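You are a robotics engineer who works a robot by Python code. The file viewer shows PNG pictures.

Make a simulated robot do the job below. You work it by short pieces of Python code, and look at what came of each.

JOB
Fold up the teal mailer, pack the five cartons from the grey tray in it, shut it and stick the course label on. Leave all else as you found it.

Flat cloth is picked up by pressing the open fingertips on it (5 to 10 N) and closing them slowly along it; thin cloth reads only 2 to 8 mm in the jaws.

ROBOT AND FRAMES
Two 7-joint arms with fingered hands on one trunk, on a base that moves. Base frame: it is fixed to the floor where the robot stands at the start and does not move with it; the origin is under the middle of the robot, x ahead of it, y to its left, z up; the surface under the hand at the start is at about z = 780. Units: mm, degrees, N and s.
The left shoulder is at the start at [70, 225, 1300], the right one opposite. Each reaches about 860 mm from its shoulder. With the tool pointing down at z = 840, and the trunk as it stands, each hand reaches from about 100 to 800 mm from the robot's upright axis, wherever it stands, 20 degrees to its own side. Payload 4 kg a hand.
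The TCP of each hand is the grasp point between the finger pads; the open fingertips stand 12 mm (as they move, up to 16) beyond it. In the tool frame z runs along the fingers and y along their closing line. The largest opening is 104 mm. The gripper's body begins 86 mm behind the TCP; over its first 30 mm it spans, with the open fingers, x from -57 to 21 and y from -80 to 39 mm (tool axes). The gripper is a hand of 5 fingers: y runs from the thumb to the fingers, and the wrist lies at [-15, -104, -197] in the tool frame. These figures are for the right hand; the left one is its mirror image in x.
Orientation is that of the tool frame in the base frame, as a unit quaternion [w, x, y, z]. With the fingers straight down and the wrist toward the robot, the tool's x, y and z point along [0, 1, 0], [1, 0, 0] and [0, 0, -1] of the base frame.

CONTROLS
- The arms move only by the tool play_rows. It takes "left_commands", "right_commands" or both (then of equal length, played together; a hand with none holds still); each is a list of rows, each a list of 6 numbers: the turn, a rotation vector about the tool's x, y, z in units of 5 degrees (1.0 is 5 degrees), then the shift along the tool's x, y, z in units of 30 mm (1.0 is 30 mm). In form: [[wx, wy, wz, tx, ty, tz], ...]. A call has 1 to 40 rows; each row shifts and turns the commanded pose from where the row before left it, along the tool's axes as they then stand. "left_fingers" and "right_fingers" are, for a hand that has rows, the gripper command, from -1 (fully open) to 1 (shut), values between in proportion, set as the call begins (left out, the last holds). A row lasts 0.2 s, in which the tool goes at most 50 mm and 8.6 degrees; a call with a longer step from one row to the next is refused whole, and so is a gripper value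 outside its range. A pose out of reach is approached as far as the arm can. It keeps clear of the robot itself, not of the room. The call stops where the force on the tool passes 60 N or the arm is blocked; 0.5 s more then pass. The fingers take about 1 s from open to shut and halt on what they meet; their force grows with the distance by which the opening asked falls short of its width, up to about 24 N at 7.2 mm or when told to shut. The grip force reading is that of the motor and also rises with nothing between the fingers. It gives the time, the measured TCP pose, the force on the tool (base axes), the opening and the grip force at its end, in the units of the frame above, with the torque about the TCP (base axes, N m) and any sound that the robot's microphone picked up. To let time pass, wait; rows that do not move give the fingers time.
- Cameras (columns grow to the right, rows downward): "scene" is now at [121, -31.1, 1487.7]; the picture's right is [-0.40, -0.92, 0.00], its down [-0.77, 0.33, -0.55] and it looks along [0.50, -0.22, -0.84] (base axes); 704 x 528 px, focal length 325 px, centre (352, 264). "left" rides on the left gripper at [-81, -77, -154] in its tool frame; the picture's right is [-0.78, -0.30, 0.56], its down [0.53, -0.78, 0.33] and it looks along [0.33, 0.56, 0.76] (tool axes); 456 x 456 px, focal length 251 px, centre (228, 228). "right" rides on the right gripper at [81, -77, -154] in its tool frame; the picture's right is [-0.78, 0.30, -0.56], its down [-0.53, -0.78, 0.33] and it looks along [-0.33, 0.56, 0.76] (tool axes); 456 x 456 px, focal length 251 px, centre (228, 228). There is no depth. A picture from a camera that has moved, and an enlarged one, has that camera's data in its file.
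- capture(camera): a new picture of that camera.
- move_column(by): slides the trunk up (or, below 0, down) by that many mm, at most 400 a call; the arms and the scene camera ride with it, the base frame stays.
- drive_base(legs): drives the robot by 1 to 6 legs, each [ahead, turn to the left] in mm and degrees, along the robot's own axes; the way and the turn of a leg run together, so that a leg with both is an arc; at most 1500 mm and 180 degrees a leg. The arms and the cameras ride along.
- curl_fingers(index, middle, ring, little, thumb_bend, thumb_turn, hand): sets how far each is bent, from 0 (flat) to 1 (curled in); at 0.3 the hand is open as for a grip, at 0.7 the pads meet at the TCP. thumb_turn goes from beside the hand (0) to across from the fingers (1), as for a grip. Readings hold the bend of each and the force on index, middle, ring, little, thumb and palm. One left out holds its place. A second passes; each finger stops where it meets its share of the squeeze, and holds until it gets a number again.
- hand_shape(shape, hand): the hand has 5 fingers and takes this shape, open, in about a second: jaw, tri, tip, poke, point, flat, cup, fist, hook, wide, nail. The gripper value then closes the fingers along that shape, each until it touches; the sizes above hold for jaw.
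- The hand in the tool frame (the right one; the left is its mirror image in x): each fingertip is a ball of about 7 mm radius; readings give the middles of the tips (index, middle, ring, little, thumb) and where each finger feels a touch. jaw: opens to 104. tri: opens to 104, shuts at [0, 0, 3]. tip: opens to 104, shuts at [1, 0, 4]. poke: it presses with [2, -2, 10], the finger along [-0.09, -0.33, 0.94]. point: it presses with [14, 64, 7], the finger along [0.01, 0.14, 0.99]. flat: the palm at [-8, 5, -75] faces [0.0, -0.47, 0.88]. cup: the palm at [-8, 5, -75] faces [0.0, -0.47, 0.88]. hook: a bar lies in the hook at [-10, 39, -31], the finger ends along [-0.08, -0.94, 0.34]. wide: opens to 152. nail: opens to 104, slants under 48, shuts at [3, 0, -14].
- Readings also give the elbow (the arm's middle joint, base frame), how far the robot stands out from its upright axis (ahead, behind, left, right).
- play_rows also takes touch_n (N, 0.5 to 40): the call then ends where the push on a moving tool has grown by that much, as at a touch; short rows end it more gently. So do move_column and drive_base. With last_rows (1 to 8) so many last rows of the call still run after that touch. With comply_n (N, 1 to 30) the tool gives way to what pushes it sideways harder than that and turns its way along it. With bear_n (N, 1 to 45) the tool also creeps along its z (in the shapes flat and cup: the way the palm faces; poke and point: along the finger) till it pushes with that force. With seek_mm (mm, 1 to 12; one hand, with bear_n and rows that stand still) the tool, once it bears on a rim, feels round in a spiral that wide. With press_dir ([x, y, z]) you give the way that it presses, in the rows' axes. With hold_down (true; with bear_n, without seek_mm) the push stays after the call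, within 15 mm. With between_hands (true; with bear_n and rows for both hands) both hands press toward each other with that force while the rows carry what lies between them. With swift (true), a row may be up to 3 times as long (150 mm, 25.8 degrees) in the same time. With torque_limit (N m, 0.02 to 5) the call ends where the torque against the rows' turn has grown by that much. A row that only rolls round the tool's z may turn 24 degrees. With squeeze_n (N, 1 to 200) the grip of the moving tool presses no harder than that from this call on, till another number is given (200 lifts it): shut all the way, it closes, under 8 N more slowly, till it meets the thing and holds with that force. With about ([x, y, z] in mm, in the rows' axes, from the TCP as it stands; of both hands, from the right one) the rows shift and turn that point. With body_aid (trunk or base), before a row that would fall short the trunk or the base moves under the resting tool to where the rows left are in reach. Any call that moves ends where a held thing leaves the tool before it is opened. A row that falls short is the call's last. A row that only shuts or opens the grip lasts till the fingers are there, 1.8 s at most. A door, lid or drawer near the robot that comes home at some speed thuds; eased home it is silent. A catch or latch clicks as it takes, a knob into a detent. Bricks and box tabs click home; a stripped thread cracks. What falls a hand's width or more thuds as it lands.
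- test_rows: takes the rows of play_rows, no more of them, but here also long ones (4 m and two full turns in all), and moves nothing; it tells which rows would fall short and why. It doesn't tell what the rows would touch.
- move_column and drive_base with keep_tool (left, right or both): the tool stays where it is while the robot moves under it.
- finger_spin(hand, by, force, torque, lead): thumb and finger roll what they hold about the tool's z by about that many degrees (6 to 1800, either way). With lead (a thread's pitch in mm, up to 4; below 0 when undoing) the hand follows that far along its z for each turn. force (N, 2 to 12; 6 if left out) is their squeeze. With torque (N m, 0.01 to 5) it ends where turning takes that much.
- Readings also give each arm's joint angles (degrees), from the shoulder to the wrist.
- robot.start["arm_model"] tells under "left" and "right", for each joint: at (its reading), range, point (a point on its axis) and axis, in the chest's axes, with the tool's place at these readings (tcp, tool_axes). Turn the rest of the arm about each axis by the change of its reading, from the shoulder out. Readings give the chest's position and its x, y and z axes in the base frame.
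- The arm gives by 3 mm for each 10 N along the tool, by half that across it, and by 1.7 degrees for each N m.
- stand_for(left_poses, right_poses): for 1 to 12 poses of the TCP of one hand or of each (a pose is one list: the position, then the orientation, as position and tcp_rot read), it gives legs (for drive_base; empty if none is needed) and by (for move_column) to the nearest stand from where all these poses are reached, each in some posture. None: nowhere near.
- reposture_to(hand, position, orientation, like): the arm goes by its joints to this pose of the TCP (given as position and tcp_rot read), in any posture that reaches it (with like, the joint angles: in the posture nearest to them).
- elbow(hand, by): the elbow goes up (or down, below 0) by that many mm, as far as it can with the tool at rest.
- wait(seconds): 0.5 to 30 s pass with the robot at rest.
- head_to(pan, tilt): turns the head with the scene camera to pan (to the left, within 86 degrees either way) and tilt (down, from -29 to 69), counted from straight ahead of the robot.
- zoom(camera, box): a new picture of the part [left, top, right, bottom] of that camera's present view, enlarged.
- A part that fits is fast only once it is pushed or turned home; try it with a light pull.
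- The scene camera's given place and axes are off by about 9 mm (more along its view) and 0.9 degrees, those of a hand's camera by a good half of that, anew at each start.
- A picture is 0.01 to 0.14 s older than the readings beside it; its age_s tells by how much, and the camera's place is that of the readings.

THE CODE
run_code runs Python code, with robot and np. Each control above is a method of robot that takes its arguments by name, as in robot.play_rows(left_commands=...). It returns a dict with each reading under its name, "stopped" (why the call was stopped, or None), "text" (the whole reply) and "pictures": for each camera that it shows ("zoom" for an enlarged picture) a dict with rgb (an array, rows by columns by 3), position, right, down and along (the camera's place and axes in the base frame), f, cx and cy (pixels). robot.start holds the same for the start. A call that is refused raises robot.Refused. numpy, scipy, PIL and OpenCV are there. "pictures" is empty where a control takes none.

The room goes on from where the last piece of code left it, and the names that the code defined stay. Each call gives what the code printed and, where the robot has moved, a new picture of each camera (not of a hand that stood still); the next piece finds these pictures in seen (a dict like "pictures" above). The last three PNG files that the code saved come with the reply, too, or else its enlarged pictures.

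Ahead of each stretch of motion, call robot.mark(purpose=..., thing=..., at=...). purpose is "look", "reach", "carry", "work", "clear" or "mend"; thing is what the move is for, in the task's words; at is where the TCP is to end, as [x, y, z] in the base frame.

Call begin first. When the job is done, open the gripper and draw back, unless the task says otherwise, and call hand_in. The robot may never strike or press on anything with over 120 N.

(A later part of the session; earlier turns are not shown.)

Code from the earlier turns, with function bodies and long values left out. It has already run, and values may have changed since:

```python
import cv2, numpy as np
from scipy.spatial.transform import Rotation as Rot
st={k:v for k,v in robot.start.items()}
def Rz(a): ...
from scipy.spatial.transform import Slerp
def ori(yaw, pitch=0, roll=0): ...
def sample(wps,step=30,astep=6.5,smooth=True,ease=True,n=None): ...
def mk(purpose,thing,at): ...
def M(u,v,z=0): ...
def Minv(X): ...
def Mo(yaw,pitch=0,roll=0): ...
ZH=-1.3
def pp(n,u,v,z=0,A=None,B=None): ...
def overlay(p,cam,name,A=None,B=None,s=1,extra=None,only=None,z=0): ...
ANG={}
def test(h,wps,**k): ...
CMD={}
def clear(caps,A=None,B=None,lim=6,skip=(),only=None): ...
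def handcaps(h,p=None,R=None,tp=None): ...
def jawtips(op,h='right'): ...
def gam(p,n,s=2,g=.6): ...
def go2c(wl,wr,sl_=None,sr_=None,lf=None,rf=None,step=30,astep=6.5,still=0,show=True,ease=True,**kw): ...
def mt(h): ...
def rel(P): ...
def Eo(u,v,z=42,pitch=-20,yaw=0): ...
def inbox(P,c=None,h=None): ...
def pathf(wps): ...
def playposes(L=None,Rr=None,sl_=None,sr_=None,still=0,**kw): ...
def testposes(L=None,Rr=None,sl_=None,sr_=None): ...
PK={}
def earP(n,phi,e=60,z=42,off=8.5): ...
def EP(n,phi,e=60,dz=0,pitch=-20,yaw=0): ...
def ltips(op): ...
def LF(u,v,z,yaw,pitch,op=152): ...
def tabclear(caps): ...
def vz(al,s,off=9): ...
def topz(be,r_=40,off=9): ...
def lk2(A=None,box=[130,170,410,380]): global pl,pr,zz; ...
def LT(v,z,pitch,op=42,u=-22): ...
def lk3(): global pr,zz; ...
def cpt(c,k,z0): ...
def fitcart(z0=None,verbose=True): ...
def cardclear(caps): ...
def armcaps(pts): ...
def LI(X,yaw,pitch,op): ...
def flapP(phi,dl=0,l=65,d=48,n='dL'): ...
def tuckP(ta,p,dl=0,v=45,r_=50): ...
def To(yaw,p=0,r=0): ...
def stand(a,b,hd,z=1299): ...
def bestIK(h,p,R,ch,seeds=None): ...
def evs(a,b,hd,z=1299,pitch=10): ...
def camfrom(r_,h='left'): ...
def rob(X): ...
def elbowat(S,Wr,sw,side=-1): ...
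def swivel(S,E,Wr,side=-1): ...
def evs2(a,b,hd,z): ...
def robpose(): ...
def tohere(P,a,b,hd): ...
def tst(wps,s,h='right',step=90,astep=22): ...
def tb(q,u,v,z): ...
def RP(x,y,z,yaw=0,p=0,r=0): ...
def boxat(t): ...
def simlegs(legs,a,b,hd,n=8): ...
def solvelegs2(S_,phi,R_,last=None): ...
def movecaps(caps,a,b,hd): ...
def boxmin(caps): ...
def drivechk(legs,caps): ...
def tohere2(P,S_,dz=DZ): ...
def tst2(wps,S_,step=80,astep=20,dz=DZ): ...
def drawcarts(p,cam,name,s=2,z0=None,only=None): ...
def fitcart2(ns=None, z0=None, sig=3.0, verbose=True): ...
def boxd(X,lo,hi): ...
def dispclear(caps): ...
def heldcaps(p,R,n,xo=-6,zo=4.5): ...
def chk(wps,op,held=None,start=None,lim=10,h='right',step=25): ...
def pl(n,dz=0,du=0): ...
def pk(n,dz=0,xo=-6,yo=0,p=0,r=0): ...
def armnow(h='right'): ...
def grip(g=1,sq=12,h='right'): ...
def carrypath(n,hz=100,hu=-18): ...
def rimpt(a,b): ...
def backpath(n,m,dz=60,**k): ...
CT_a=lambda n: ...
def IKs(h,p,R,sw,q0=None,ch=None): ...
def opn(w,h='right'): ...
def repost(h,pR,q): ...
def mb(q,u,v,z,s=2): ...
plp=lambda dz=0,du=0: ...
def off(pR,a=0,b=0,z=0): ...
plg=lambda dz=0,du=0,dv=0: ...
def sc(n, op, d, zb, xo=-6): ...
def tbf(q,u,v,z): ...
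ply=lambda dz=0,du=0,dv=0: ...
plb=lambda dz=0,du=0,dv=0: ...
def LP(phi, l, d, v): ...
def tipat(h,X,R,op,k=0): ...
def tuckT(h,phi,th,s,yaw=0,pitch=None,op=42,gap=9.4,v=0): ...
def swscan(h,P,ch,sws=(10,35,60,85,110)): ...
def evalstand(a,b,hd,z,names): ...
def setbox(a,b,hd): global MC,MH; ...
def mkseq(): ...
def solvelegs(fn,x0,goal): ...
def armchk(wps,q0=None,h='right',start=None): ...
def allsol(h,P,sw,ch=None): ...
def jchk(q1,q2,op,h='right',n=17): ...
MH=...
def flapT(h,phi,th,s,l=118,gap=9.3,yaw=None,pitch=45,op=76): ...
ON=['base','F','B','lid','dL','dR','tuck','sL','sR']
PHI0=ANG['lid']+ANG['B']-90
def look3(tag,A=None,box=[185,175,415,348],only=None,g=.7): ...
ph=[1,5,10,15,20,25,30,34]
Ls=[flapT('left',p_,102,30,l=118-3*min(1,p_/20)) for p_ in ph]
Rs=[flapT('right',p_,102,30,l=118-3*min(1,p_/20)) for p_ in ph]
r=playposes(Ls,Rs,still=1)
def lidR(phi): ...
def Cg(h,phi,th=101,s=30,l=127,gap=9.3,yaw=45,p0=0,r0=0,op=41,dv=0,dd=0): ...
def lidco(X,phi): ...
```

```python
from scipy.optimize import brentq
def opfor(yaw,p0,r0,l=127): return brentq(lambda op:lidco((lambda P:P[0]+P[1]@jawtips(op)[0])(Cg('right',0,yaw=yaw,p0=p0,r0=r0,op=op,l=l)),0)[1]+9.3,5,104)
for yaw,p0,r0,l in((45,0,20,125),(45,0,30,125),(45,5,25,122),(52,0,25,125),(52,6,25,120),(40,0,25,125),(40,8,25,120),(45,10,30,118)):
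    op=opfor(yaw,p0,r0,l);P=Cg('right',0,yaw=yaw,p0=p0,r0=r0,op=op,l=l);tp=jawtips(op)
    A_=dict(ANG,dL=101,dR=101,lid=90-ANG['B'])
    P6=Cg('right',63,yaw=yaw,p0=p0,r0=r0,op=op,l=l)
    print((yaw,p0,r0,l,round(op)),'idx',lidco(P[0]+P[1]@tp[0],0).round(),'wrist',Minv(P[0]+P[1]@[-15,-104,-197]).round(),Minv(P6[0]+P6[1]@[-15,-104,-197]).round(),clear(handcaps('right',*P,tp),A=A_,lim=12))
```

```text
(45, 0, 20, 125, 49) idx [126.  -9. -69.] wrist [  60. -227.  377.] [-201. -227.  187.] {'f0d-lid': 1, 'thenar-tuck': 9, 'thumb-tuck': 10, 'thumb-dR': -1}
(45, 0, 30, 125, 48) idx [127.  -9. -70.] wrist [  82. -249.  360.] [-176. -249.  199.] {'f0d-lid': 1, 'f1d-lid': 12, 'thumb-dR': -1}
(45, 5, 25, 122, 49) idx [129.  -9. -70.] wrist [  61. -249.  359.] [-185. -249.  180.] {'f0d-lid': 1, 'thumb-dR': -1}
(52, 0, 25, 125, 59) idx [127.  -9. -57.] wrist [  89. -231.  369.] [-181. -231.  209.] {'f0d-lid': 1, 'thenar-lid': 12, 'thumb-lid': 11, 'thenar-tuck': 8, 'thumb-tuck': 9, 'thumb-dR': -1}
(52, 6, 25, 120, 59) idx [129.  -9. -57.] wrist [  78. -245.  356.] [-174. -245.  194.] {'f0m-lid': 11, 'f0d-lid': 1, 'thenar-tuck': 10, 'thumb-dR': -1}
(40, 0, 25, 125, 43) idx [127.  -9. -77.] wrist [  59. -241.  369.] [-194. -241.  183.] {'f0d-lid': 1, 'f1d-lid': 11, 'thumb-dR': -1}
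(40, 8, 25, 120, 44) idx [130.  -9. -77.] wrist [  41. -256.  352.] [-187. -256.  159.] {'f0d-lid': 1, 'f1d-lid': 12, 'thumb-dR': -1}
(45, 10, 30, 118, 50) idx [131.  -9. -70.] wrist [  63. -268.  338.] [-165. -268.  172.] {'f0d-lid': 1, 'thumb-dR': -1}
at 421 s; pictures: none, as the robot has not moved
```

```python
CGK=dict(yaw=45,p0=3,r0=27);OPC=opfor(45,3,27,124);print(OPC)
def C2(h,phi,th=101,s=30,l=124,**k): return Cg(h,phi,th,s,l,op=OPC,**CGK,**k)
ANG.update(dL=58,dR=55)
def shiftM(P,du=0,dv=0,dz=0): return (P[0]+Rz(MH)@np.array([du,dv,dz],float),P[1])
WP={}
for h,g in(('left',1),('right',-1)):
    c0=CMD[h];pre=C2(h,-1,56,37,127,gap=16)
    Rm=Slerp([0,1],Rot.from_matrix([c0[1],pre[1]]))
    WP[h]=[shiftM(c0,-6,g*30,4),(M(5,g*205,150),Rm(.35).as_matrix()),(M(62,g*190,190),Rm(.8).as_matrix()),pre]
    print(h,[Minv(p).round() for p,R in [c0]+WP[h]])
    chk(WP[h],OPC,h=h,lim=12,step=12)
    q=armchk(WP[h],h=h)
    sq=[C2(h,-1,101,30,127)]+[C2(h,p_,l=122) for p_ in(20,40,63)]
    q=armchk(sq,q0=q,h=h,start=pre);WP[h+'q']=q
    test(h,WP[h]+sq)
    A_=dict(ANG,dL=101,dR=101,lid=63-ANG['B']+90);C=handcaps(h,*sq[-1],jawtips(OPC,h));print(clear(C,A=A_,lim=14),cardclear(handcaps(h,*pre,jawtips(OPC,h))))
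```

```text
48.63440809116183
left [array([-23., 148., 118.]), array([-29., 178., 122.]), array([  5., 205., 150.]), array([ 62., 190., 190.]), array([ 88., 127., 200.])]
n 20 box {'f0d-lid': (6, 17), 'f0d-dL': (6, 17), 'thumb-dL': (7, 19)} disp (191, 'f3d', 13) card (50, 'wrist', 13)
arm-card (53, 'fore', 4) arm-box {} swivel [66, 81, 93, 103, 111, 115, 117] margin 24 J [  87.   36. -123.   80.  -26.   23.  142.]
arm-card (119, 'fore', 0) arm-box {} swivel [118, 119, 120, 119, 118, 118, 118, 118] margin 13 J [  62.   35. -134.  102.  -68.  -63.  115.]
every row is in reach
{'f0m-lid': 13, 'f0d-lid': 1, 'f1d-lid': 12, 'thenar-tuck': 14, 'thumb-dL': 0} (104, 'wrist')
right [array([ -19., -149.,  118.]), array([ -25., -179.,  122.]), array([   5., -205.,  150.]), array([  62., -190.,  190.]), array([  88., -127.,  200.])]
n 19 box {'f0d-lid': (5, 16), 'f0d-dR': (5, 16), 'thumb-dR': (5, 18)} disp (421, 'f1m', 18) card (472, 'f0m', 18)
arm-card (619, 'fore', 6) arm-box {} swivel [43, 46, 48, 48, 46, 45, 44] margin 24 J [ 44.  27. -32.  63. -96.  77. 148.]
arm-card (588, 'fore', 0) arm-box {} swivel [44, 45, 46, 47, 47, 46, 40, 31] margin 19 J [-12.  19.  -5.  95. -74.  43.  64.]
every row is in reach
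{'f0m-lid': 13, 'f0d-lid': 1, 'f1d-lid': 12, 'thenar-tuck': 14, 'thumb-dR': -1} (472, 'f0m')
at 421 s; pictures: scene
```

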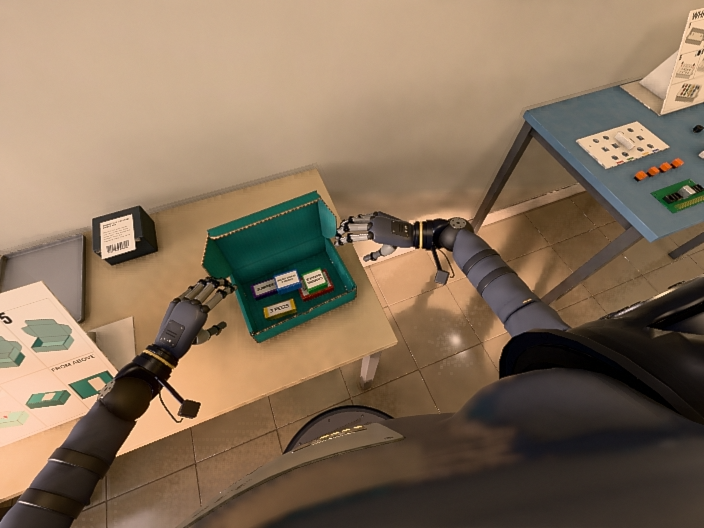

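```python
for h,g in(('left',1),('right',-1)):
    c0=CMD[h];pre=C2(h,-1,56,37,127,gap=17)
    Rm=Slerp([0,1],Rot.from_matrix([c0[1],pre[1]]))
    WP[h]=[shiftM(c0,-6,g*30,4),(M(10,g*205,152),Rm(.38).as_matrix()),(M(80,g*178,194),Rm(.88).as_matrix()),pre]
    chk(WP[h],OPC,h=h,lim=12,step=12)
mk('mend','teal mailer',WP['left'][-1][0])
r=go2c(WP['left'],WP['right'],lf=1-OPC/76,rf=1-OPC/52,step=26,astep=6.5)
print(st['left_fingertips'],st['right_fingertips'])
look3('18')
```

```text
n 20 box {'f0d-lid': (9, 18), 'f0d-dL': (10, 18), 'thumb-dL': (8, 19)} disp (188, 'f3d', 14) card (50, 'wrist', 12)
n 19 box {'f0d-lid': (8, 17), 'f0d-dR': (8, 17), 'thumb-dR': (6, 18)} disp (422, 'f1m', 18) card (473, 'f0m', 18)
t 423.4 stopped: None
left p [ 615.7 -227.3  982.4] q [0.13, 0.852, 0.466, -0.202] F [0.1, 0.3, -0.9] T [0.0, 0.01, 0.01] w 47.8 ff [0.0, 0.1, 0.0, 0.0, 0.1, 0.1] J [85.3, 36.9, -119.9, 79.3, -31.2, 24.3, 145.7]
right p [ 673.3 -475.3  982.1] q [-0.224, 0.263, 0.935, 0.086] F [0.8, 0.3, -1.0] T [-0.01, 0.0, 0.02] w 48.4 ff [0.1, 0.1, 0.0, 0.0, 0.0, 0.0] J [44.2, 27.6, -34.0, 62.3, -93.9, 75.8, 147.3]
{"left joints allow a turn about the tool's z of": [70.0, -20.0], "right joints allow a turn about the tool's z of": [20.0, -40.0]}
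  left err [-0.5  0.4 -0.5] 0.4
  right err [ 0.8  1.7 -0.8] 0.3
[[-5.6, 30.3, 3.8], [11.2, 31.0, 4.8], [26.9, 31.9, -0.2], [42.5, 33.7, -12.2], [0.1, -31.7, 2.7]] [[5.6, 31.2, 4.3], [-11.1, 32.0, 4.2], [-27.1, 31.7, -0.2], [-43.7, 34.0, -11.3], [0.0, -31.7, 2.6]]
at 423 s; pictures: scene, right, left, a.png, b.png, c.png
```

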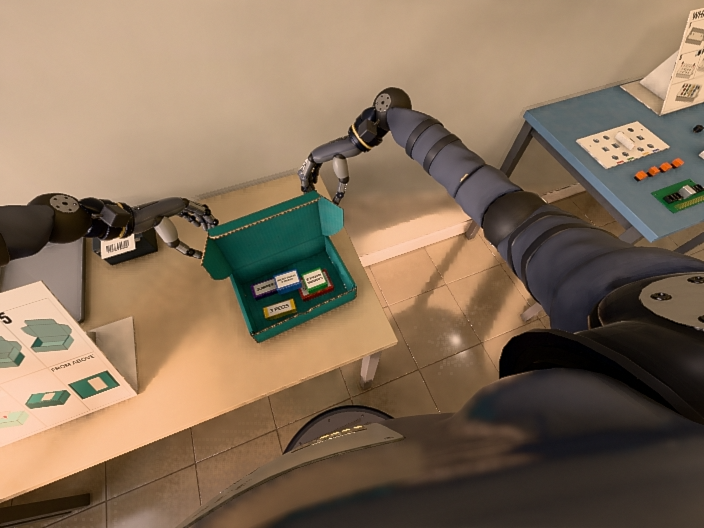

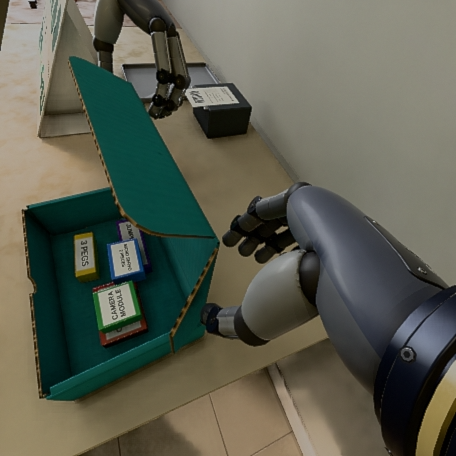

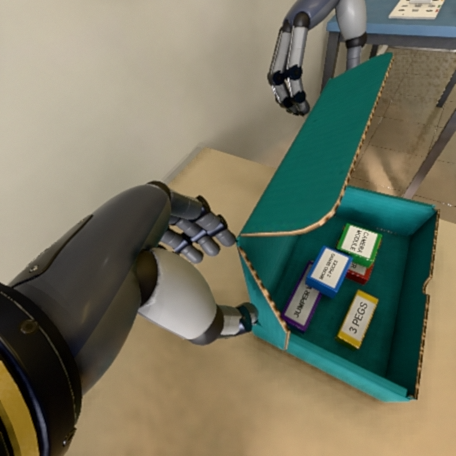

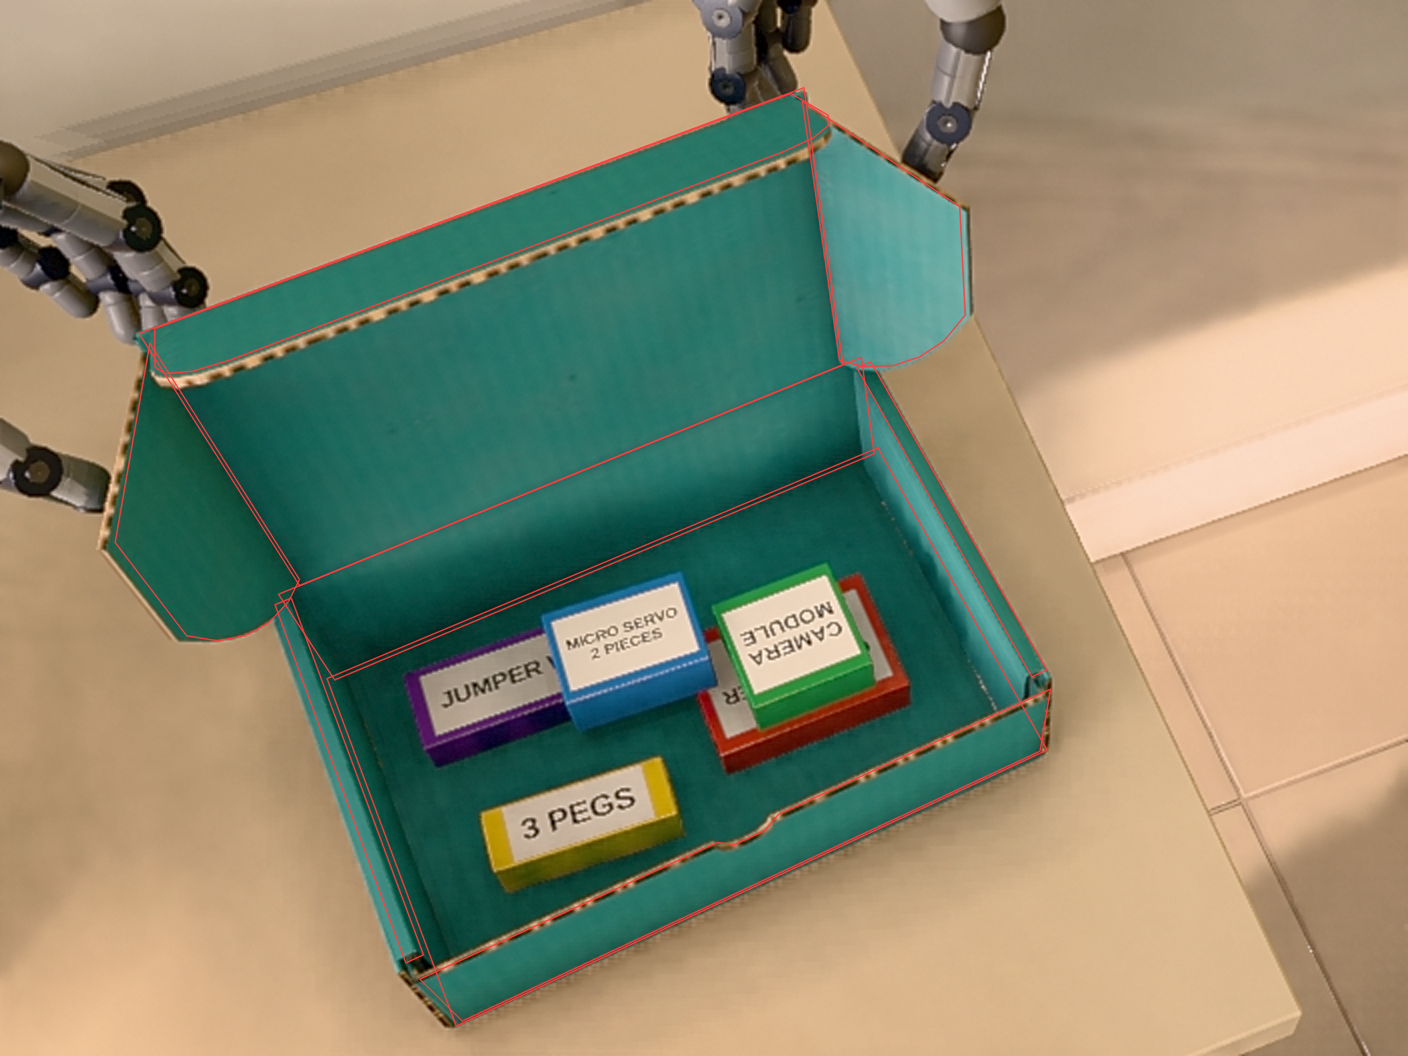

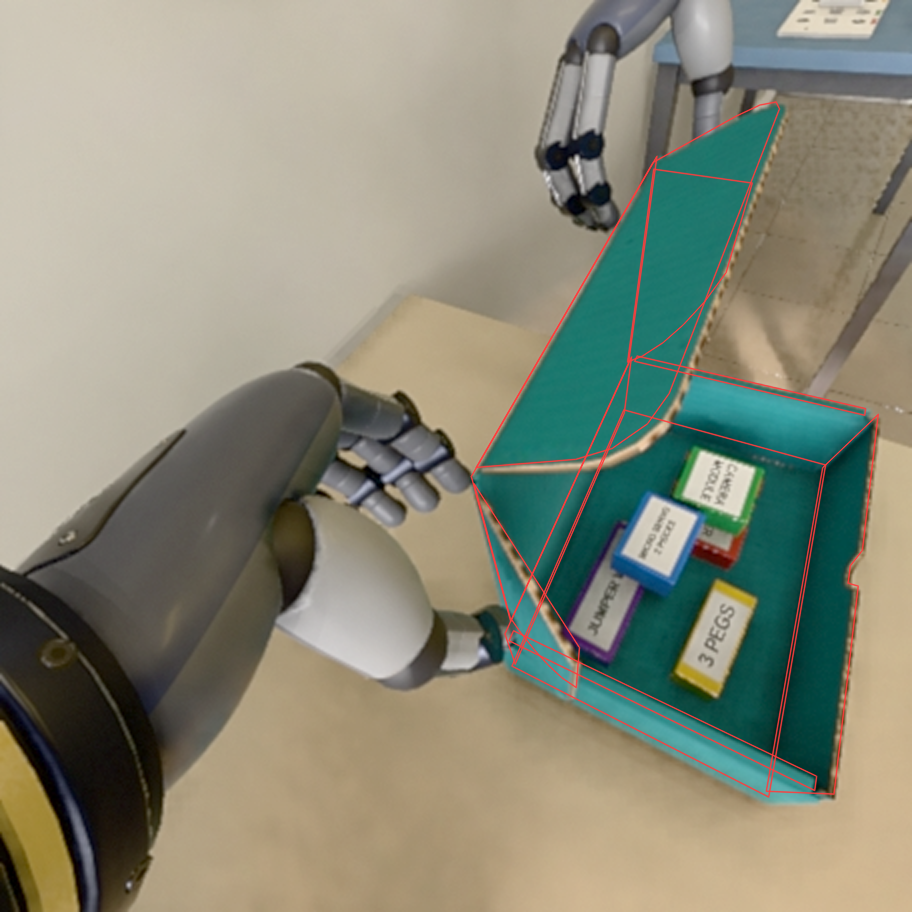

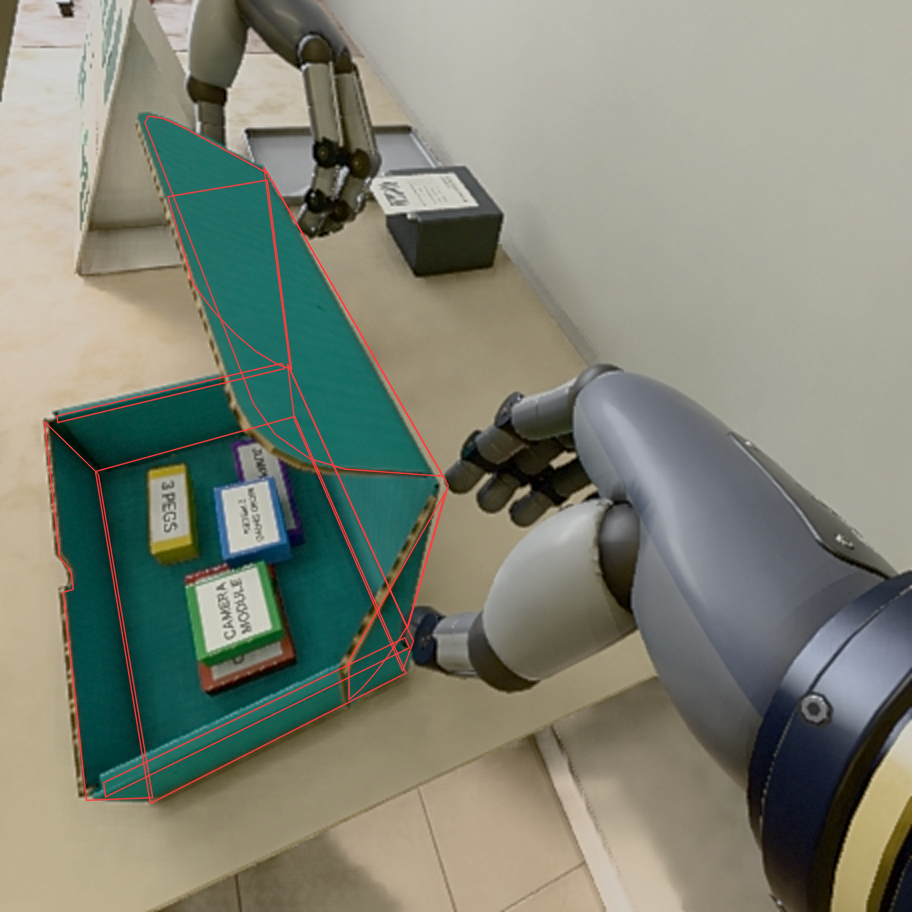

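```python
def seq(h):
    S=[C2(h,-1,56,37,127,gap=12),C2(h,-1,58,37,127)]+[C2(h,-1,th,s,127) for th,s in((67,35.5),(76,33.5),(85,32),(94,30.7),(101,30))]
    return S+[C2(h,p_,l=127-5*min(1,(p_+1)/16)) for p_ in(1.5,5,9,14,19,24,29,34,38)]
Ls,Rs=seq('left'),seq('right');testposes(Ls,Rs,CMD['left'],CMD['right'])
mk('work','teal mailer',Ls[-1][0])
r=playposes(Ls,Rs,still=1);print(r.get('left_touch'),r.get('right_touch'))
look3('19',dict(ANG,dL=101,dR=101,lid=38-ANG['B']+90))
```

```text
left_commands 16 max step 11.4 deg 5.0
right_commands 16 max step 11.4 deg 5.0
every row is in reach
left fingertips at the last pose, as now bent (base frame): [[556.0, -301.0, 957.0], [566.0, -288.0, 958.0], [576.0, -275.0, 962.0], [582.0, -261.0, 975.0], [517.0, -260.0, 928.0]]
right fingertips at the last pose, as now bent (base frame): [[586.0, -437.0, 958.0], [601.0, -443.0, 959.0], [615.0, -451.0, 963.0], [627.0, -462.0, 975.0], [569.0, -490.0, 929.0]]
left p [536.1, -277.5, 946.4] F [-0.3, 1.7, 0.0] T [0.0, 0.02, -0.02] w 49.2 ff [0.6, 0.0, 0.0, 0.0, 1.8, 0.0] J [  73.   43. -124.  110.  -44.  -32.  117.] err [-0.9  0.3 -0. ] 0.3
right p [579.5, -466.1, 947.4] F [0.0, -1.4, 1.7] T [-0.05, 0.0, -0.02] w 49.1 ff [1.2, 0.0, 0.0, 0.0, 2.3, 0.1] J [  6.  37. -23. 101. -96.  39. 123.] err [-0.  -0.2  1. ] 0.3
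t 427.3 stopped None heard None
[[-9.9, 27.1, 6.1], None, None, None, [-4.2, -26.8, 5.0]] [[9.8, 27.7, 6.1], None, None, None, [2.7, -28.5, 4.3]]
at 427 s; pictures: scene, right, left, a.png, b.png, c.png
```

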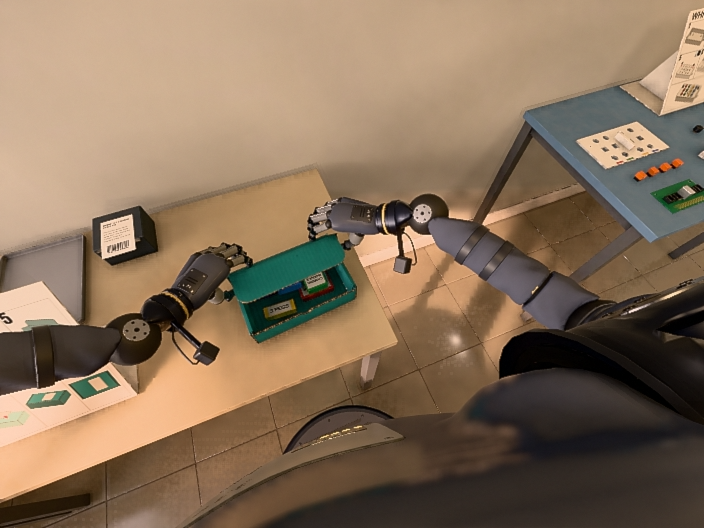

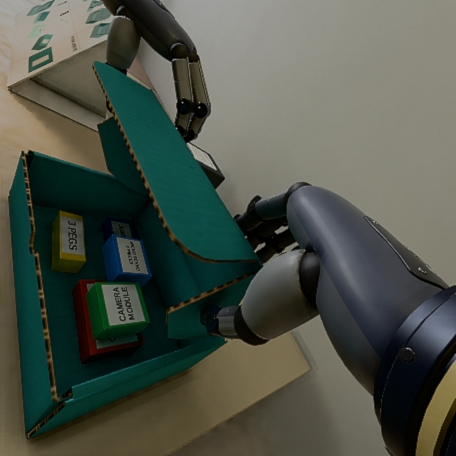

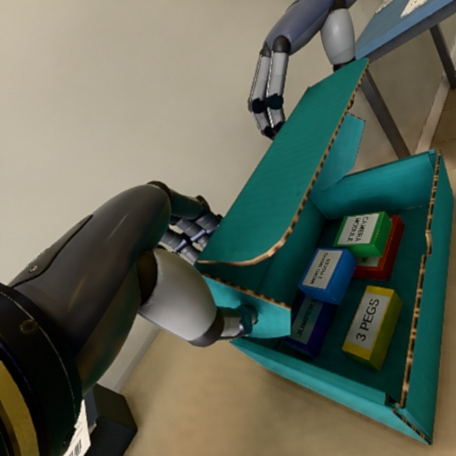

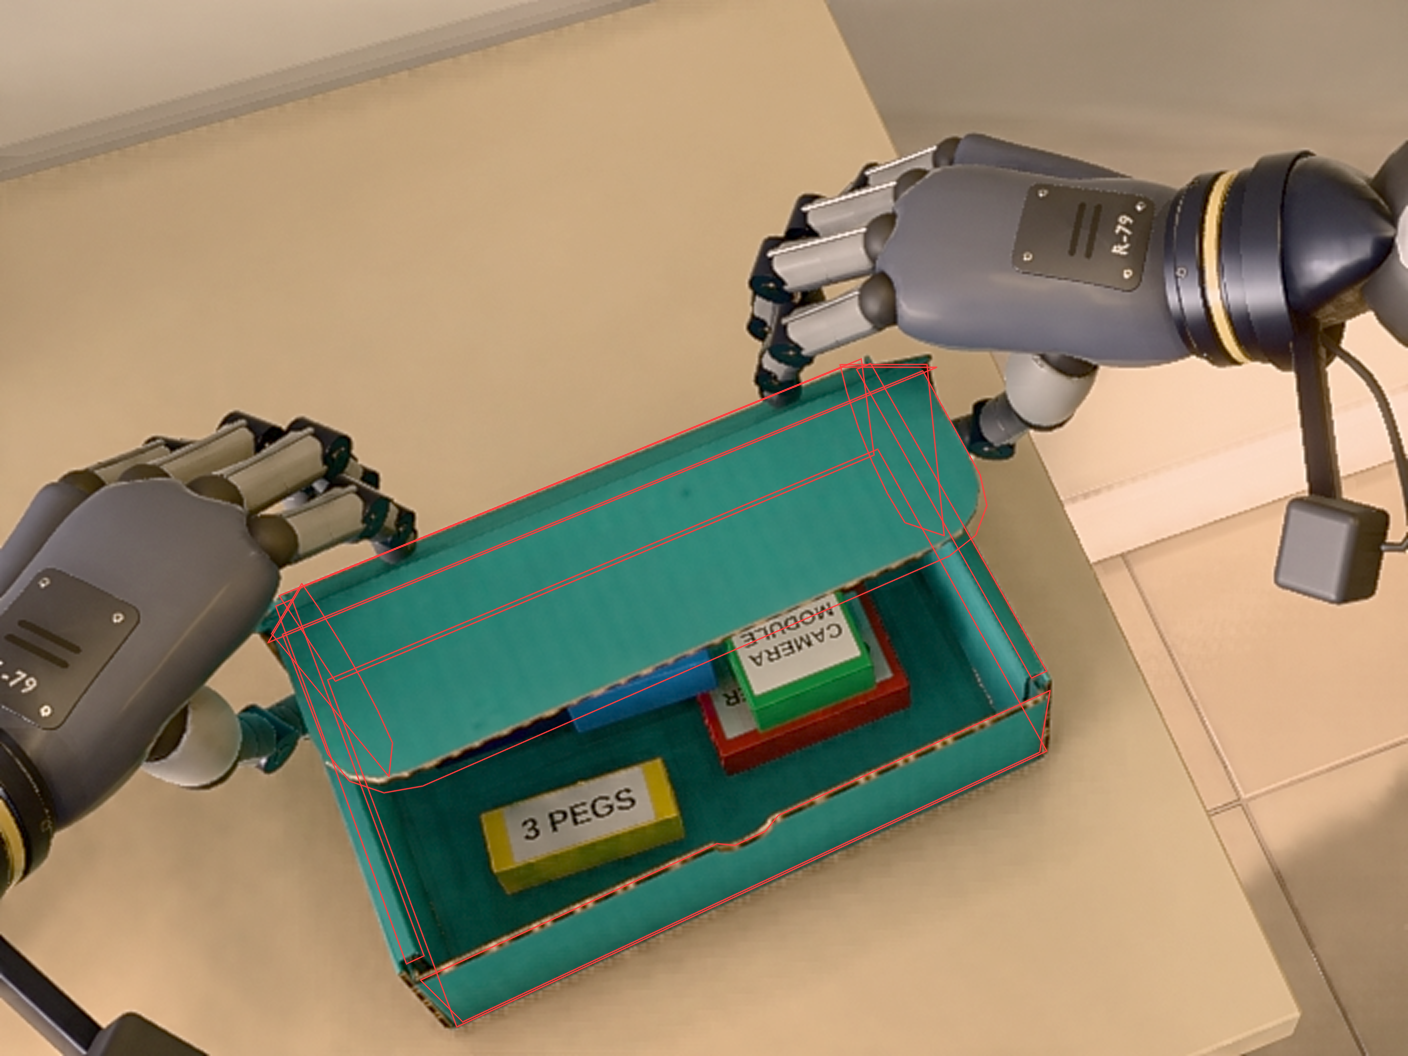

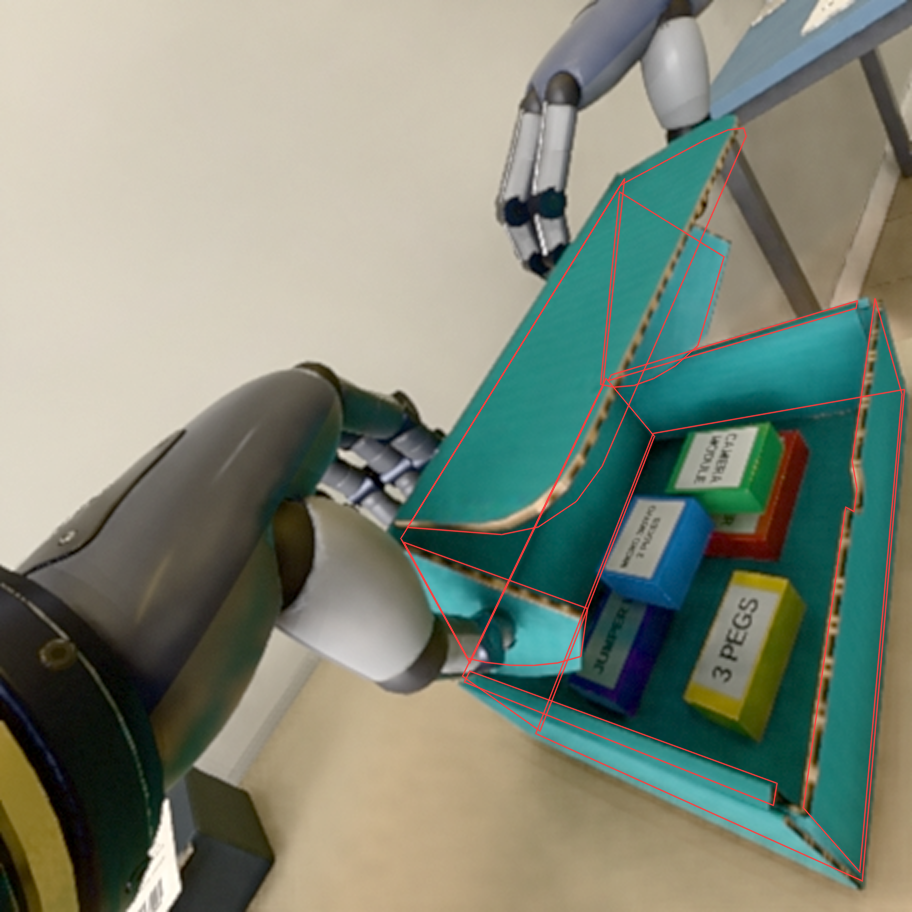

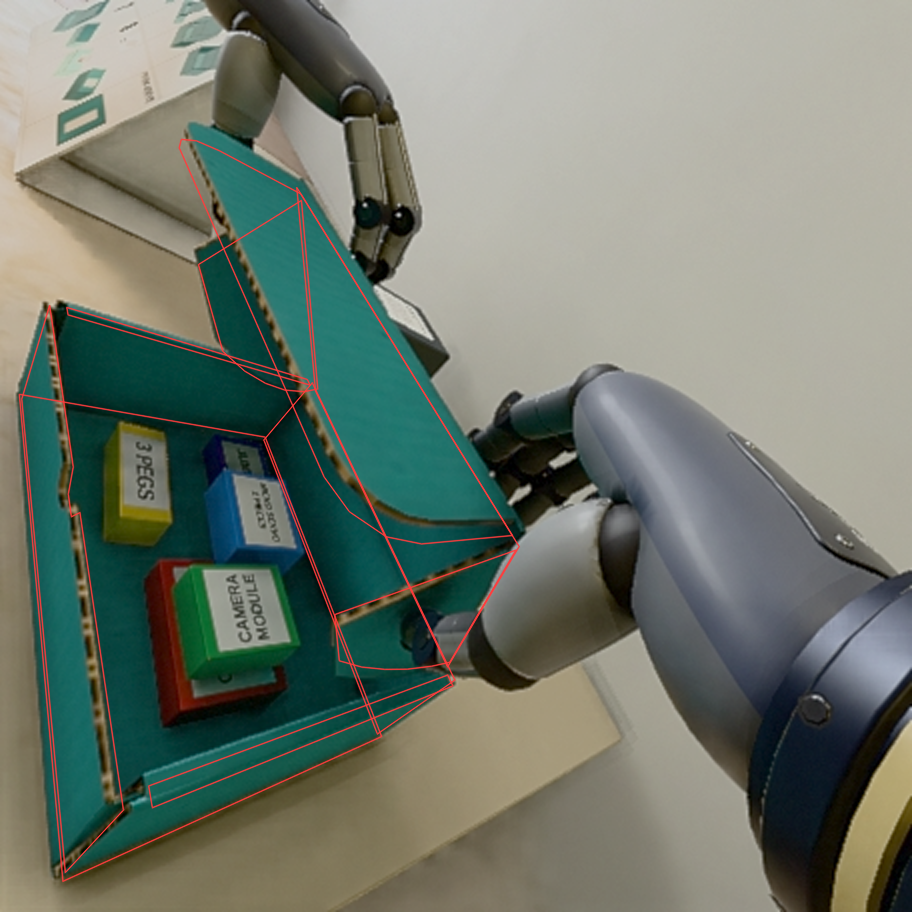

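```python
a=robot.zoom(camera='left',box=[285,105,405,225])['pictures']['zoom'];gam(a,'a.png',2,.6)
b=robot.zoom(camera='right',box=[70,100,190,220])['pictures']['zoom'];gam(b,'b.png',2,.45)
c=robot.zoom(camera='right',box=[130,270,250,390])['pictures']['zoom'];gam(c,'c.png',2,.45)
```

```text
at 427 s; pictures: a.png, b.png, c.png
```

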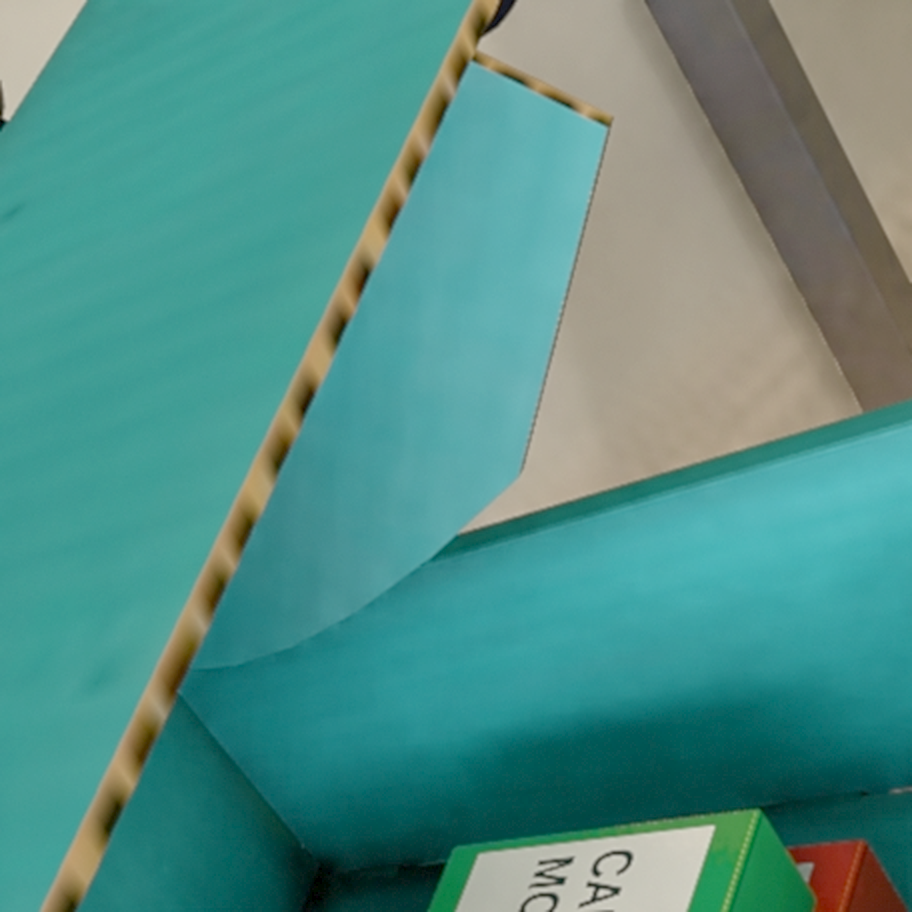

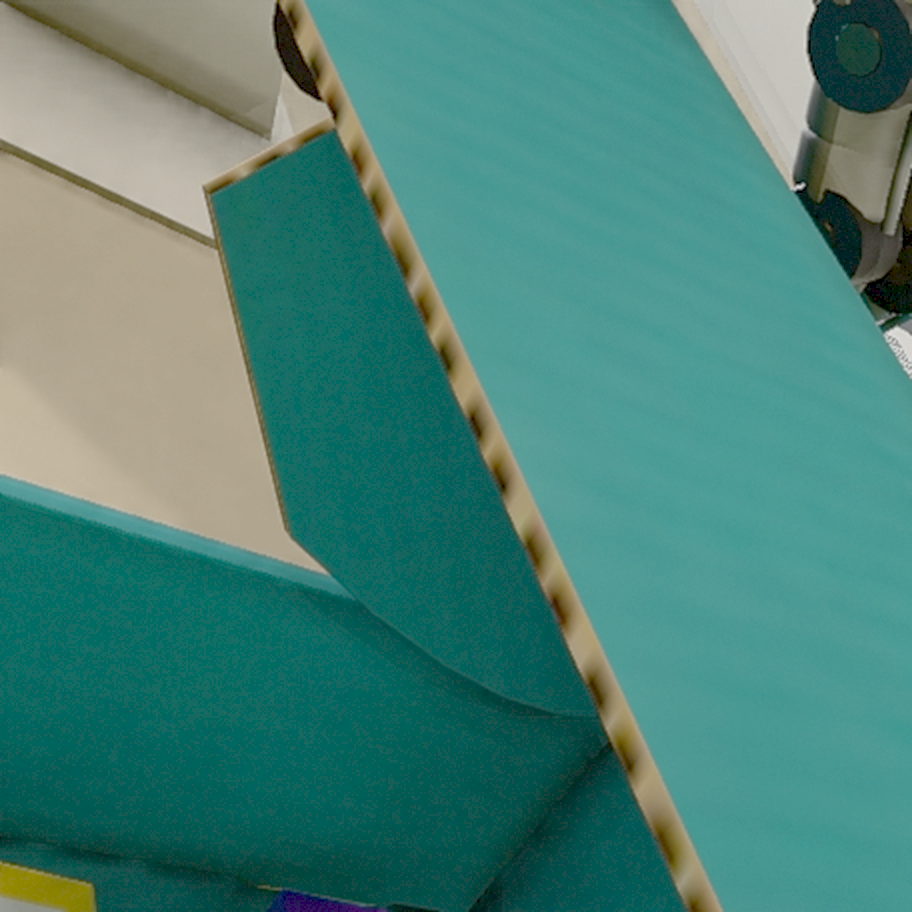

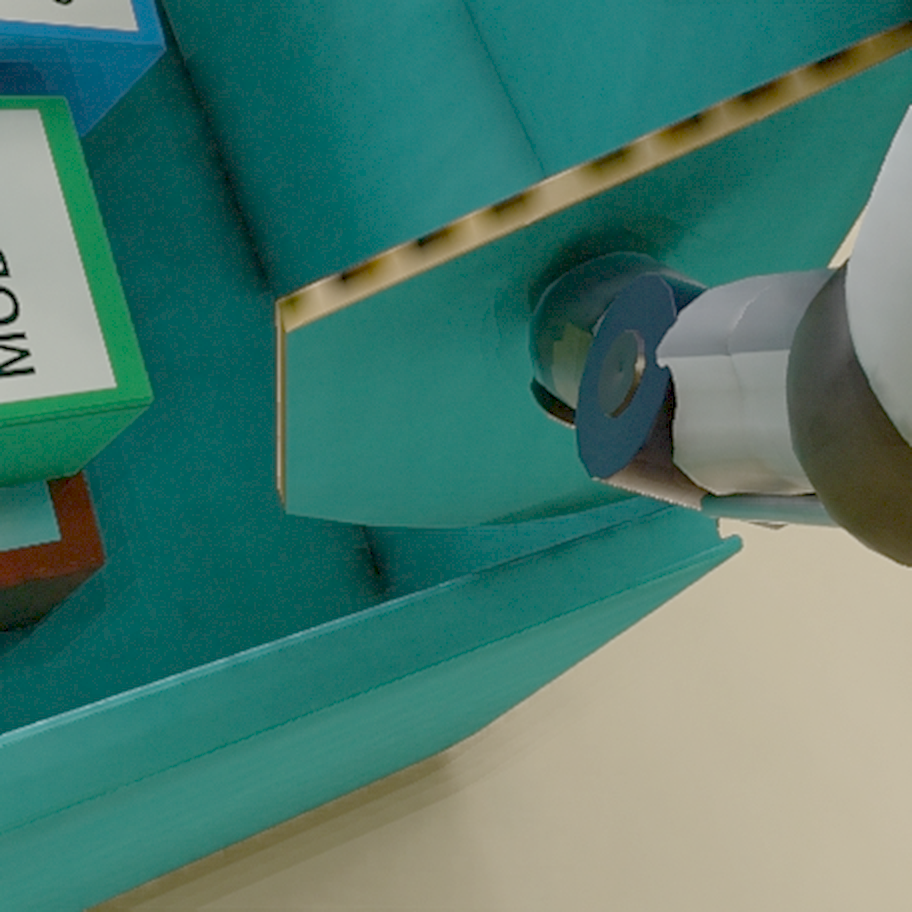

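```python
ANG.update(dL=89,dR=89)
def Aphi(phi,**k): return dict(ANG,lid=phi-ANG['B']+90,**k)
def chkA(wps,op,h,start,phis,lim=10,step=14,**k):
    out={}
    for i,(p,R) in enumerate(sample([start]+wps,step=step,astep=6,ease=False)):
        C=handcaps(h,p,R,jawtips(op,h))
        for ph in phis:
            for kk,v in clear(C,A=Aphi(ph,**k),lim=lim,only=['F','B','lid','tuck','dL','dR','oL','oR','sL','sR']).items():
                if kk not in out or v<out[kk][0]: out[kk]=(v,i,ph)
        for kk,v in tabclear(C).items():
            if v<lim: out[kk+'-table']=(v,i)
    print(h,'n',i+1,out)
eL,eR=C2('left',62,l=122),C2('right',62,l=122)
qeL=armchk([eL],h='left');qeR=armchk([eR])
back=tipat('right',M(84.2+9,-70,52),Mo(60,22),76)
wr=[shiftM(eR,3,-32,10),(M(30,-185,135),Slerp([0,1],Rot.from_matrix([eR[1],back[1]]))(.5).as_matrix()),shiftM(back,22,-35,45),shiftM(back,12,-5,6),back]
chkA(wr[1:],76,'right',wr[0],(38,50,62));chkA([back],76,'right',back,(38,62,90),lim=16);qb=armchk(wr,q0=qeR,start=eR)
def TK(h,phi,th=103,s=38,v=-50,yaw=-15,pr=-24.4,op=38,gap=8.5,dl=0,dd=0):
    t=np.radians(th);X=LP(phi,159.5+s*np.cos(t)+gap*np.sin(t)+dl,s*np.sin(t)-gap*np.cos(t)+dd,v)
    return tipat(h,X,lidR(phi-60)@Mo(yaw,60+pr),op,4)
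for op in(38,44,48):
    P=TK('left',60,op=op);print(op,[lidco(P[0]+P[1]@t,60).round().tolist() for t in jawtips(op,'left')],clear(handcaps('left',*P,jawtips(op,'left')),A=Aphi(60,tuck=103),lim=10))
preT=TK('left',42,57,40,op=44,gap=22,pr=-15);print(Minv(preT[0]))
wl=[shiftM(eL,-5,30,12),(M(-95,120,185),Slerp([0,1],Rot.from_matrix([eL[1],preT[1]]))(.55).as_matrix()),preT]
chkA(wl[1:],44,'left',wl[0],(38,50,62));qt=armchk(wl,q0=qeL,h='left',start=eL)
qt2=armchk([TK('left',55,57,40,op=44),TK('left',60,op=44),TK('left',72,op=44),(M(-85,-50,78),Mo(-15,15))],q0=qt,h='left',start=preT)
```

```text
arm-card (173, 'fore', 0) arm-box {} swivel [110, 110, 110] margin 21 J [  57.   38. -126.  102.  -71.  -56.  113.]
arm-card (610, 'fore', 0) arm-box {} swivel [47, 41, 34] margin 43 J [-11.  21.  -7.  95. -73.  41.  65.]
right n 18 {'f0m-lid': (0, 1, 38), 'f0d-lid': (-1, 0, 50), 'f1p-lid': (-1, 0, 38), 'f1m-lid': (-9, 0, 38), 'f1d-lid': (-8, 0, 38), 'f2m-lid': (6, 0, 38), 'f2d-lid': (3, 0, 38), 'f0p-tuck': (-4, 0, 38), 'f0m-tuck': (-3, 0, 38), 'f1p-tuck': (1, 0, 38), 'f1m-tuck': (-3, 0, 38), 'f1d-tuck': (9, 0, 38), 'f0p-dR': (4, 17, 38), 'f0m-dR': (-8, 1, 38), 'f0d-dR': (-8, 1, 38), 'f1p-dR': (5, 0, 38), 'f1m-dR': (-8, 0, 38), 'f1d-dR': (-7, 0, 38), 'f2m-dR': (6, 0, 38), 'f2d-dR': (3, 0, 38), 'f0p-lid': (4, 17, 38), 'f0m-B': (0, 17, 38), 'f0d-B': (1, 17, 38), 'palm-lid': (1, 17, 38), 'palm-dR': (1, 17, 38)}
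right n 1 {'f0p-B': (14, 0, 38), 'f0m-B': (0, 0, 38), 'f0d-B': (1, 0, 38), 'f0p-lid': (4, 0, 38), 'f0m-lid': (0, 0, 38), 'f0d-lid': (1, 0, 38), 'palm-lid': (1, 0, 38), 'f0p-dR': (4, 0, 38), 'palm-dR': (1, 0, 38), 'thumb-oR': (10, 0, 38), 'thumb-table': (13, 0)}
arm-card (601, 'fore', 7) arm-box {} swivel [39, 44, 47, 46, 43, 41, 38, 38] margin 43 J [ 26.  20. -26.  53. -86.  54.  90.]
38 [[139.0, -7.0, -67.0], [135.0, -9.0, -51.0], [135.0, -14.0, -35.0], [144.0, -22.0, -18.0], [159.0, 39.0, -50.0]] {'f0d-lid': -1, 'f1d-lid': 1, 'f2d-lid': 5, 'thumb-tuck': -1}
44 [[137.0, -12.0, -68.0], [133.0, -15.0, -52.0], [132.0, -19.0, -36.0], [142.0, -28.0, -19.0], [159.0, 39.0, -50.0]] {'f0d-lid': 4, 'f1d-lid': 6, 'thumb-tuck': -1}
48 [[135.0, -16.0, -69.0], [131.0, -18.0, -53.0], [131.0, -23.0, -37.0], [141.0, -31.0, -20.0], [159.0, 39.0, -50.0]] {'f0d-lid': 8, 'thumb-tuck': -1}
[-40.9 -55.  219.2]
left n 20 {'f2m-lid': (3, 0, 38), 'f2d-lid': (4, 0, 38), 'f0p-tuck': (-8, 0, 38), 'f0m-tuck': (-9, 0, 38), 'f0d-tuck': (-8, 0, 50), 'f1p-tuck': (0, 0, 38), 'f1m-tuck': (-9, 0, 38), 'f1d-tuck': (-5, 2, 38), 'f2m-tuck': (3, 0, 38), 'f2d-tuck': (4, 0, 38), 'f0d-dL': (3, 0, 50), 'f1m-dL': (4, 0, 38), 'f1d-dL': (-8, 0, 38), 'f2m-dL': (3, 0, 38), 'f2d-dL': (1, 0, 38), 'f0m-lid': (-2, 0, 50), 'f0d-lid': (-2, 0, 50), 'f1m-lid': (3, 0, 50), 'f1d-lid': (-8, 0, 50), 'thumb-tuck': (3, 16, 38)}
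arm-card (181, 'fore', 0) arm-box {} swivel [115, 109, 99, 87, 77, 72, 68, 66, 64] margin 15 J [ 51.  10. -98. 109. -16. -90.  95.]
arm-card (196, 'upper', 0) arm-box {} swivel [63, 65, 66, 65, 63, 63, 62] margin 24 J [  43.    7. -104.   93.  -12.  -81.   98.]
at 427 s; pictures: none, as the robot has not moved
```

```python
def ypr(R):
    y=R[:,1];yaw=np.degrees(np.arctan2(y[1],y[0]));p=np.degrees(np.arcsin(y[2]));Q=ori(yaw,p).T@R;return round(yaw-MH,1),round(p,1),round(np.degrees(np.arctan2(Q[0,2],Q[2,2])),1)
print(ypr(eL[1]),ypr(eR[1]))
def TP(phi,l,d,v,yaw,roll=0,op=62,fg=8.6,h='left',show=False):
    X=LP(phi,l,d,v);tp=jawtips(op,h)
    def f(p):
        P=tipat(h,X,Mo(yaw,p,roll),op,4);return max(lidco(P[0]+P[1]@t,phi)[1] for t in tp[:3])+fg
    p=brentq(f,-45,70);P=tipat(h,X,Mo(yaw,p,roll),op,4)
    if show: print(round(p),[lidco(P[0]+P[1]@t,phi).round().tolist() for t in tp[:3]])
    return P
def tk(th,s,gap=8.3): t=np.radians(th);return 159.5+s*np.cos(t)+gap*np.sin(t),s*np.sin(t)-gap*np.cos(t)
VT=-55
r0_=ypr(eL[1])[2]
wl=[TP(61,130,27,131,-60,r0_*.9,show=True),TP(60,165,16,134,-48,r0_*.6,show=True),TP(60,190,12,122,-35,r0_*.3,show=True),TP(60,*tk(57,40,15),60,-22,show=True),TP(60,*tk(57,40,14),VT,-20,show=True)]
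chkA(wl,62,'left',eL,(60,),lim=8,step=10);qt=armchk(wl,q0=qeL,h='left',start=eL)
for ph,th,s in((60,57,40),(60,80,39),(60,103,38),(66,103,38),(72,103,38)):
    P=TP(ph,*tk(th,s),VT,-20,show=True);print(ph,th,clear(handcaps('left',*P,jawtips(62,'left')),A=Aphi(ph,tuck=th),lim=9),Minv(pp('tuck',377,0,ZH,Aphi(ph,tuck=th))).round())
qt2=armchk([P,(M(-95,VT,82),Mo(-20,0))],q0=qt,h='left',start=wl[-1])
back=tipat('right',M(84.2+11,-70,52),Mo(60,22),76)
wr=[shiftM(eR,8,-28,14),(M(35,-170,135),Slerp([0,1],Rot.from_matrix([eR[1],back[1]]))(.55).as_matrix()),shiftM(back,20,-22,45),shiftM(back,10,-3,6),back]
chkA(wr[1:],76,'right',wr[0],(56,62));chkA([back],76,'right',back,(56,72,90),lim=16)
def hh(A_,B_): return min((round(np.min(np.linalg.norm(np.linspace(a,b,6)[:,None]-np.linspace(c,d,6)[None],axis=-1))-r1-r2),n1,n2) for a,b,r1,n1 in A_ for c,d,r2,n2 in B_)
for P in(wl[-1],TP(60,*tk(103,38),VT,-20),TP(72,*tk(103,38),VT,-20),(M(-95,VT,82),Mo(-20,0))): print(hh(handcaps('left',*P,jawtips(62,'left')),handcaps('right',*back,jawtips(76))))
```

```text
(np.float64(-68.0), np.float64(40.4), np.float64(28.1)) (np.float64(68.0), np.float64(40.4), np.float64(-28.1))
20 [[113.0, -9.0, 65.0], [105.0, -20.0, 75.0], [101.0, -34.0, 84.0]]
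3 [[125.0, -9.0, 74.0], [116.0, -19.0, 84.0], [111.0, -31.0, 94.0]]
-6 [[134.0, -9.0, 74.0], [126.0, -15.0, 87.0], [121.0, -26.0, 100.0]]
0 [[134.0, -9.0, 26.0], [128.0, -12.0, 42.0], [125.0, -18.0, 57.0]]
0 [[132.0, -9.0, -87.0], [127.0, -11.0, -71.0], [124.0, -18.0, -56.0]]
left n 28 {'f0d-lid': (-2, 3, 60), 'thumb-dL': (0, 0, 60), 'thumb-lid': (7, 4, 60), 'f1d-lid': (2, 18, 60), 'thumb-tuck': (4, 26, 60)}
arm-card (191, 'fore', 0) arm-box {} swivel [108, 108, 108, 108, 107, 105, 102, 96, 93, 91, 89] margin 18 J [  70.    2. -111.   97.   27.  -74.   98.]
3 [[129.0, -9.0, -87.0], [124.0, -11.0, -71.0], [121.0, -18.0, -56.0]]
60 57 {'f0d-lid': 0, 'f1d-lid': 3, 'thumb-tuck': -1} [-112.    0.  119.]
10 [[121.0, -9.0, -86.0], [116.0, -11.0, -70.0], [113.0, -17.0, -55.0]]
60 80 {'f0d-lid': 0, 'f1d-lid': 3, 'thumb-tuck': -2} [-96.  -0.  99.]
12 [[108.0, -9.0, -86.0], [102.0, -11.0, -70.0], [100.0, -17.0, -55.0]]
60 103 {'f0d-lid': 0, 'f1d-lid': 3, 'thumb-tuck': -1} [-73.   0.  86.]
18 [[107.0, -9.0, -85.0], [101.0, -11.0, -70.0], [99.0, -16.0, -54.0]]
66 103 {'f0d-lid': 0, 'f1d-lid': 3, 'f2d-lid': 8, 'thumb-tuck': -1} [-74.   0.  70.]
23 [[107.0, -9.0, -85.0], [101.0, -10.0, -69.0], [98.0, -15.0, -53.0]]
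72 103 {'thumb-F': 5, 'f0d-lid': 0, 'f1d-lid': 2, 'f2d-lid': 7, 'thumb-tuck': -1} [-73.   0.  53.]
arm-card (205, 'upper', 3) arm-box {} swivel [89, 89, 89, 88, 87] margin 24 J [  62.    2. -116.   94.   19.  -73.  103.]
right n 17 {'f0m-B': (2, 16, 56), 'f0d-B': (3, 16, 56), 'f0m-lid': (2, 16, 56), 'f0d-lid': (3, 16, 56)}
right n 1 {'f0p-B': (14, 0, 56), 'f0m-B': (2, 0, 56), 'f0d-B': (3, 0, 56), 'f0p-lid': (13, 0, 56), 'f0m-lid': (2, 0, 56), 'f0d-lid': (3, 0, 56), 'palm-lid': (14, 0, 56), 'palm-dR': (14, 0, 56), 'thumb-oR': (10, 0, 56), 'thumb-table': (13, 0)}
(74, 'f1m', 'palm')
(58, 'f1m', 'palm')
(64, 'f1m', 'palm')
(88, 'f0p', 'cam')
at 427 s; pictures: none, as the robot has not moved
```

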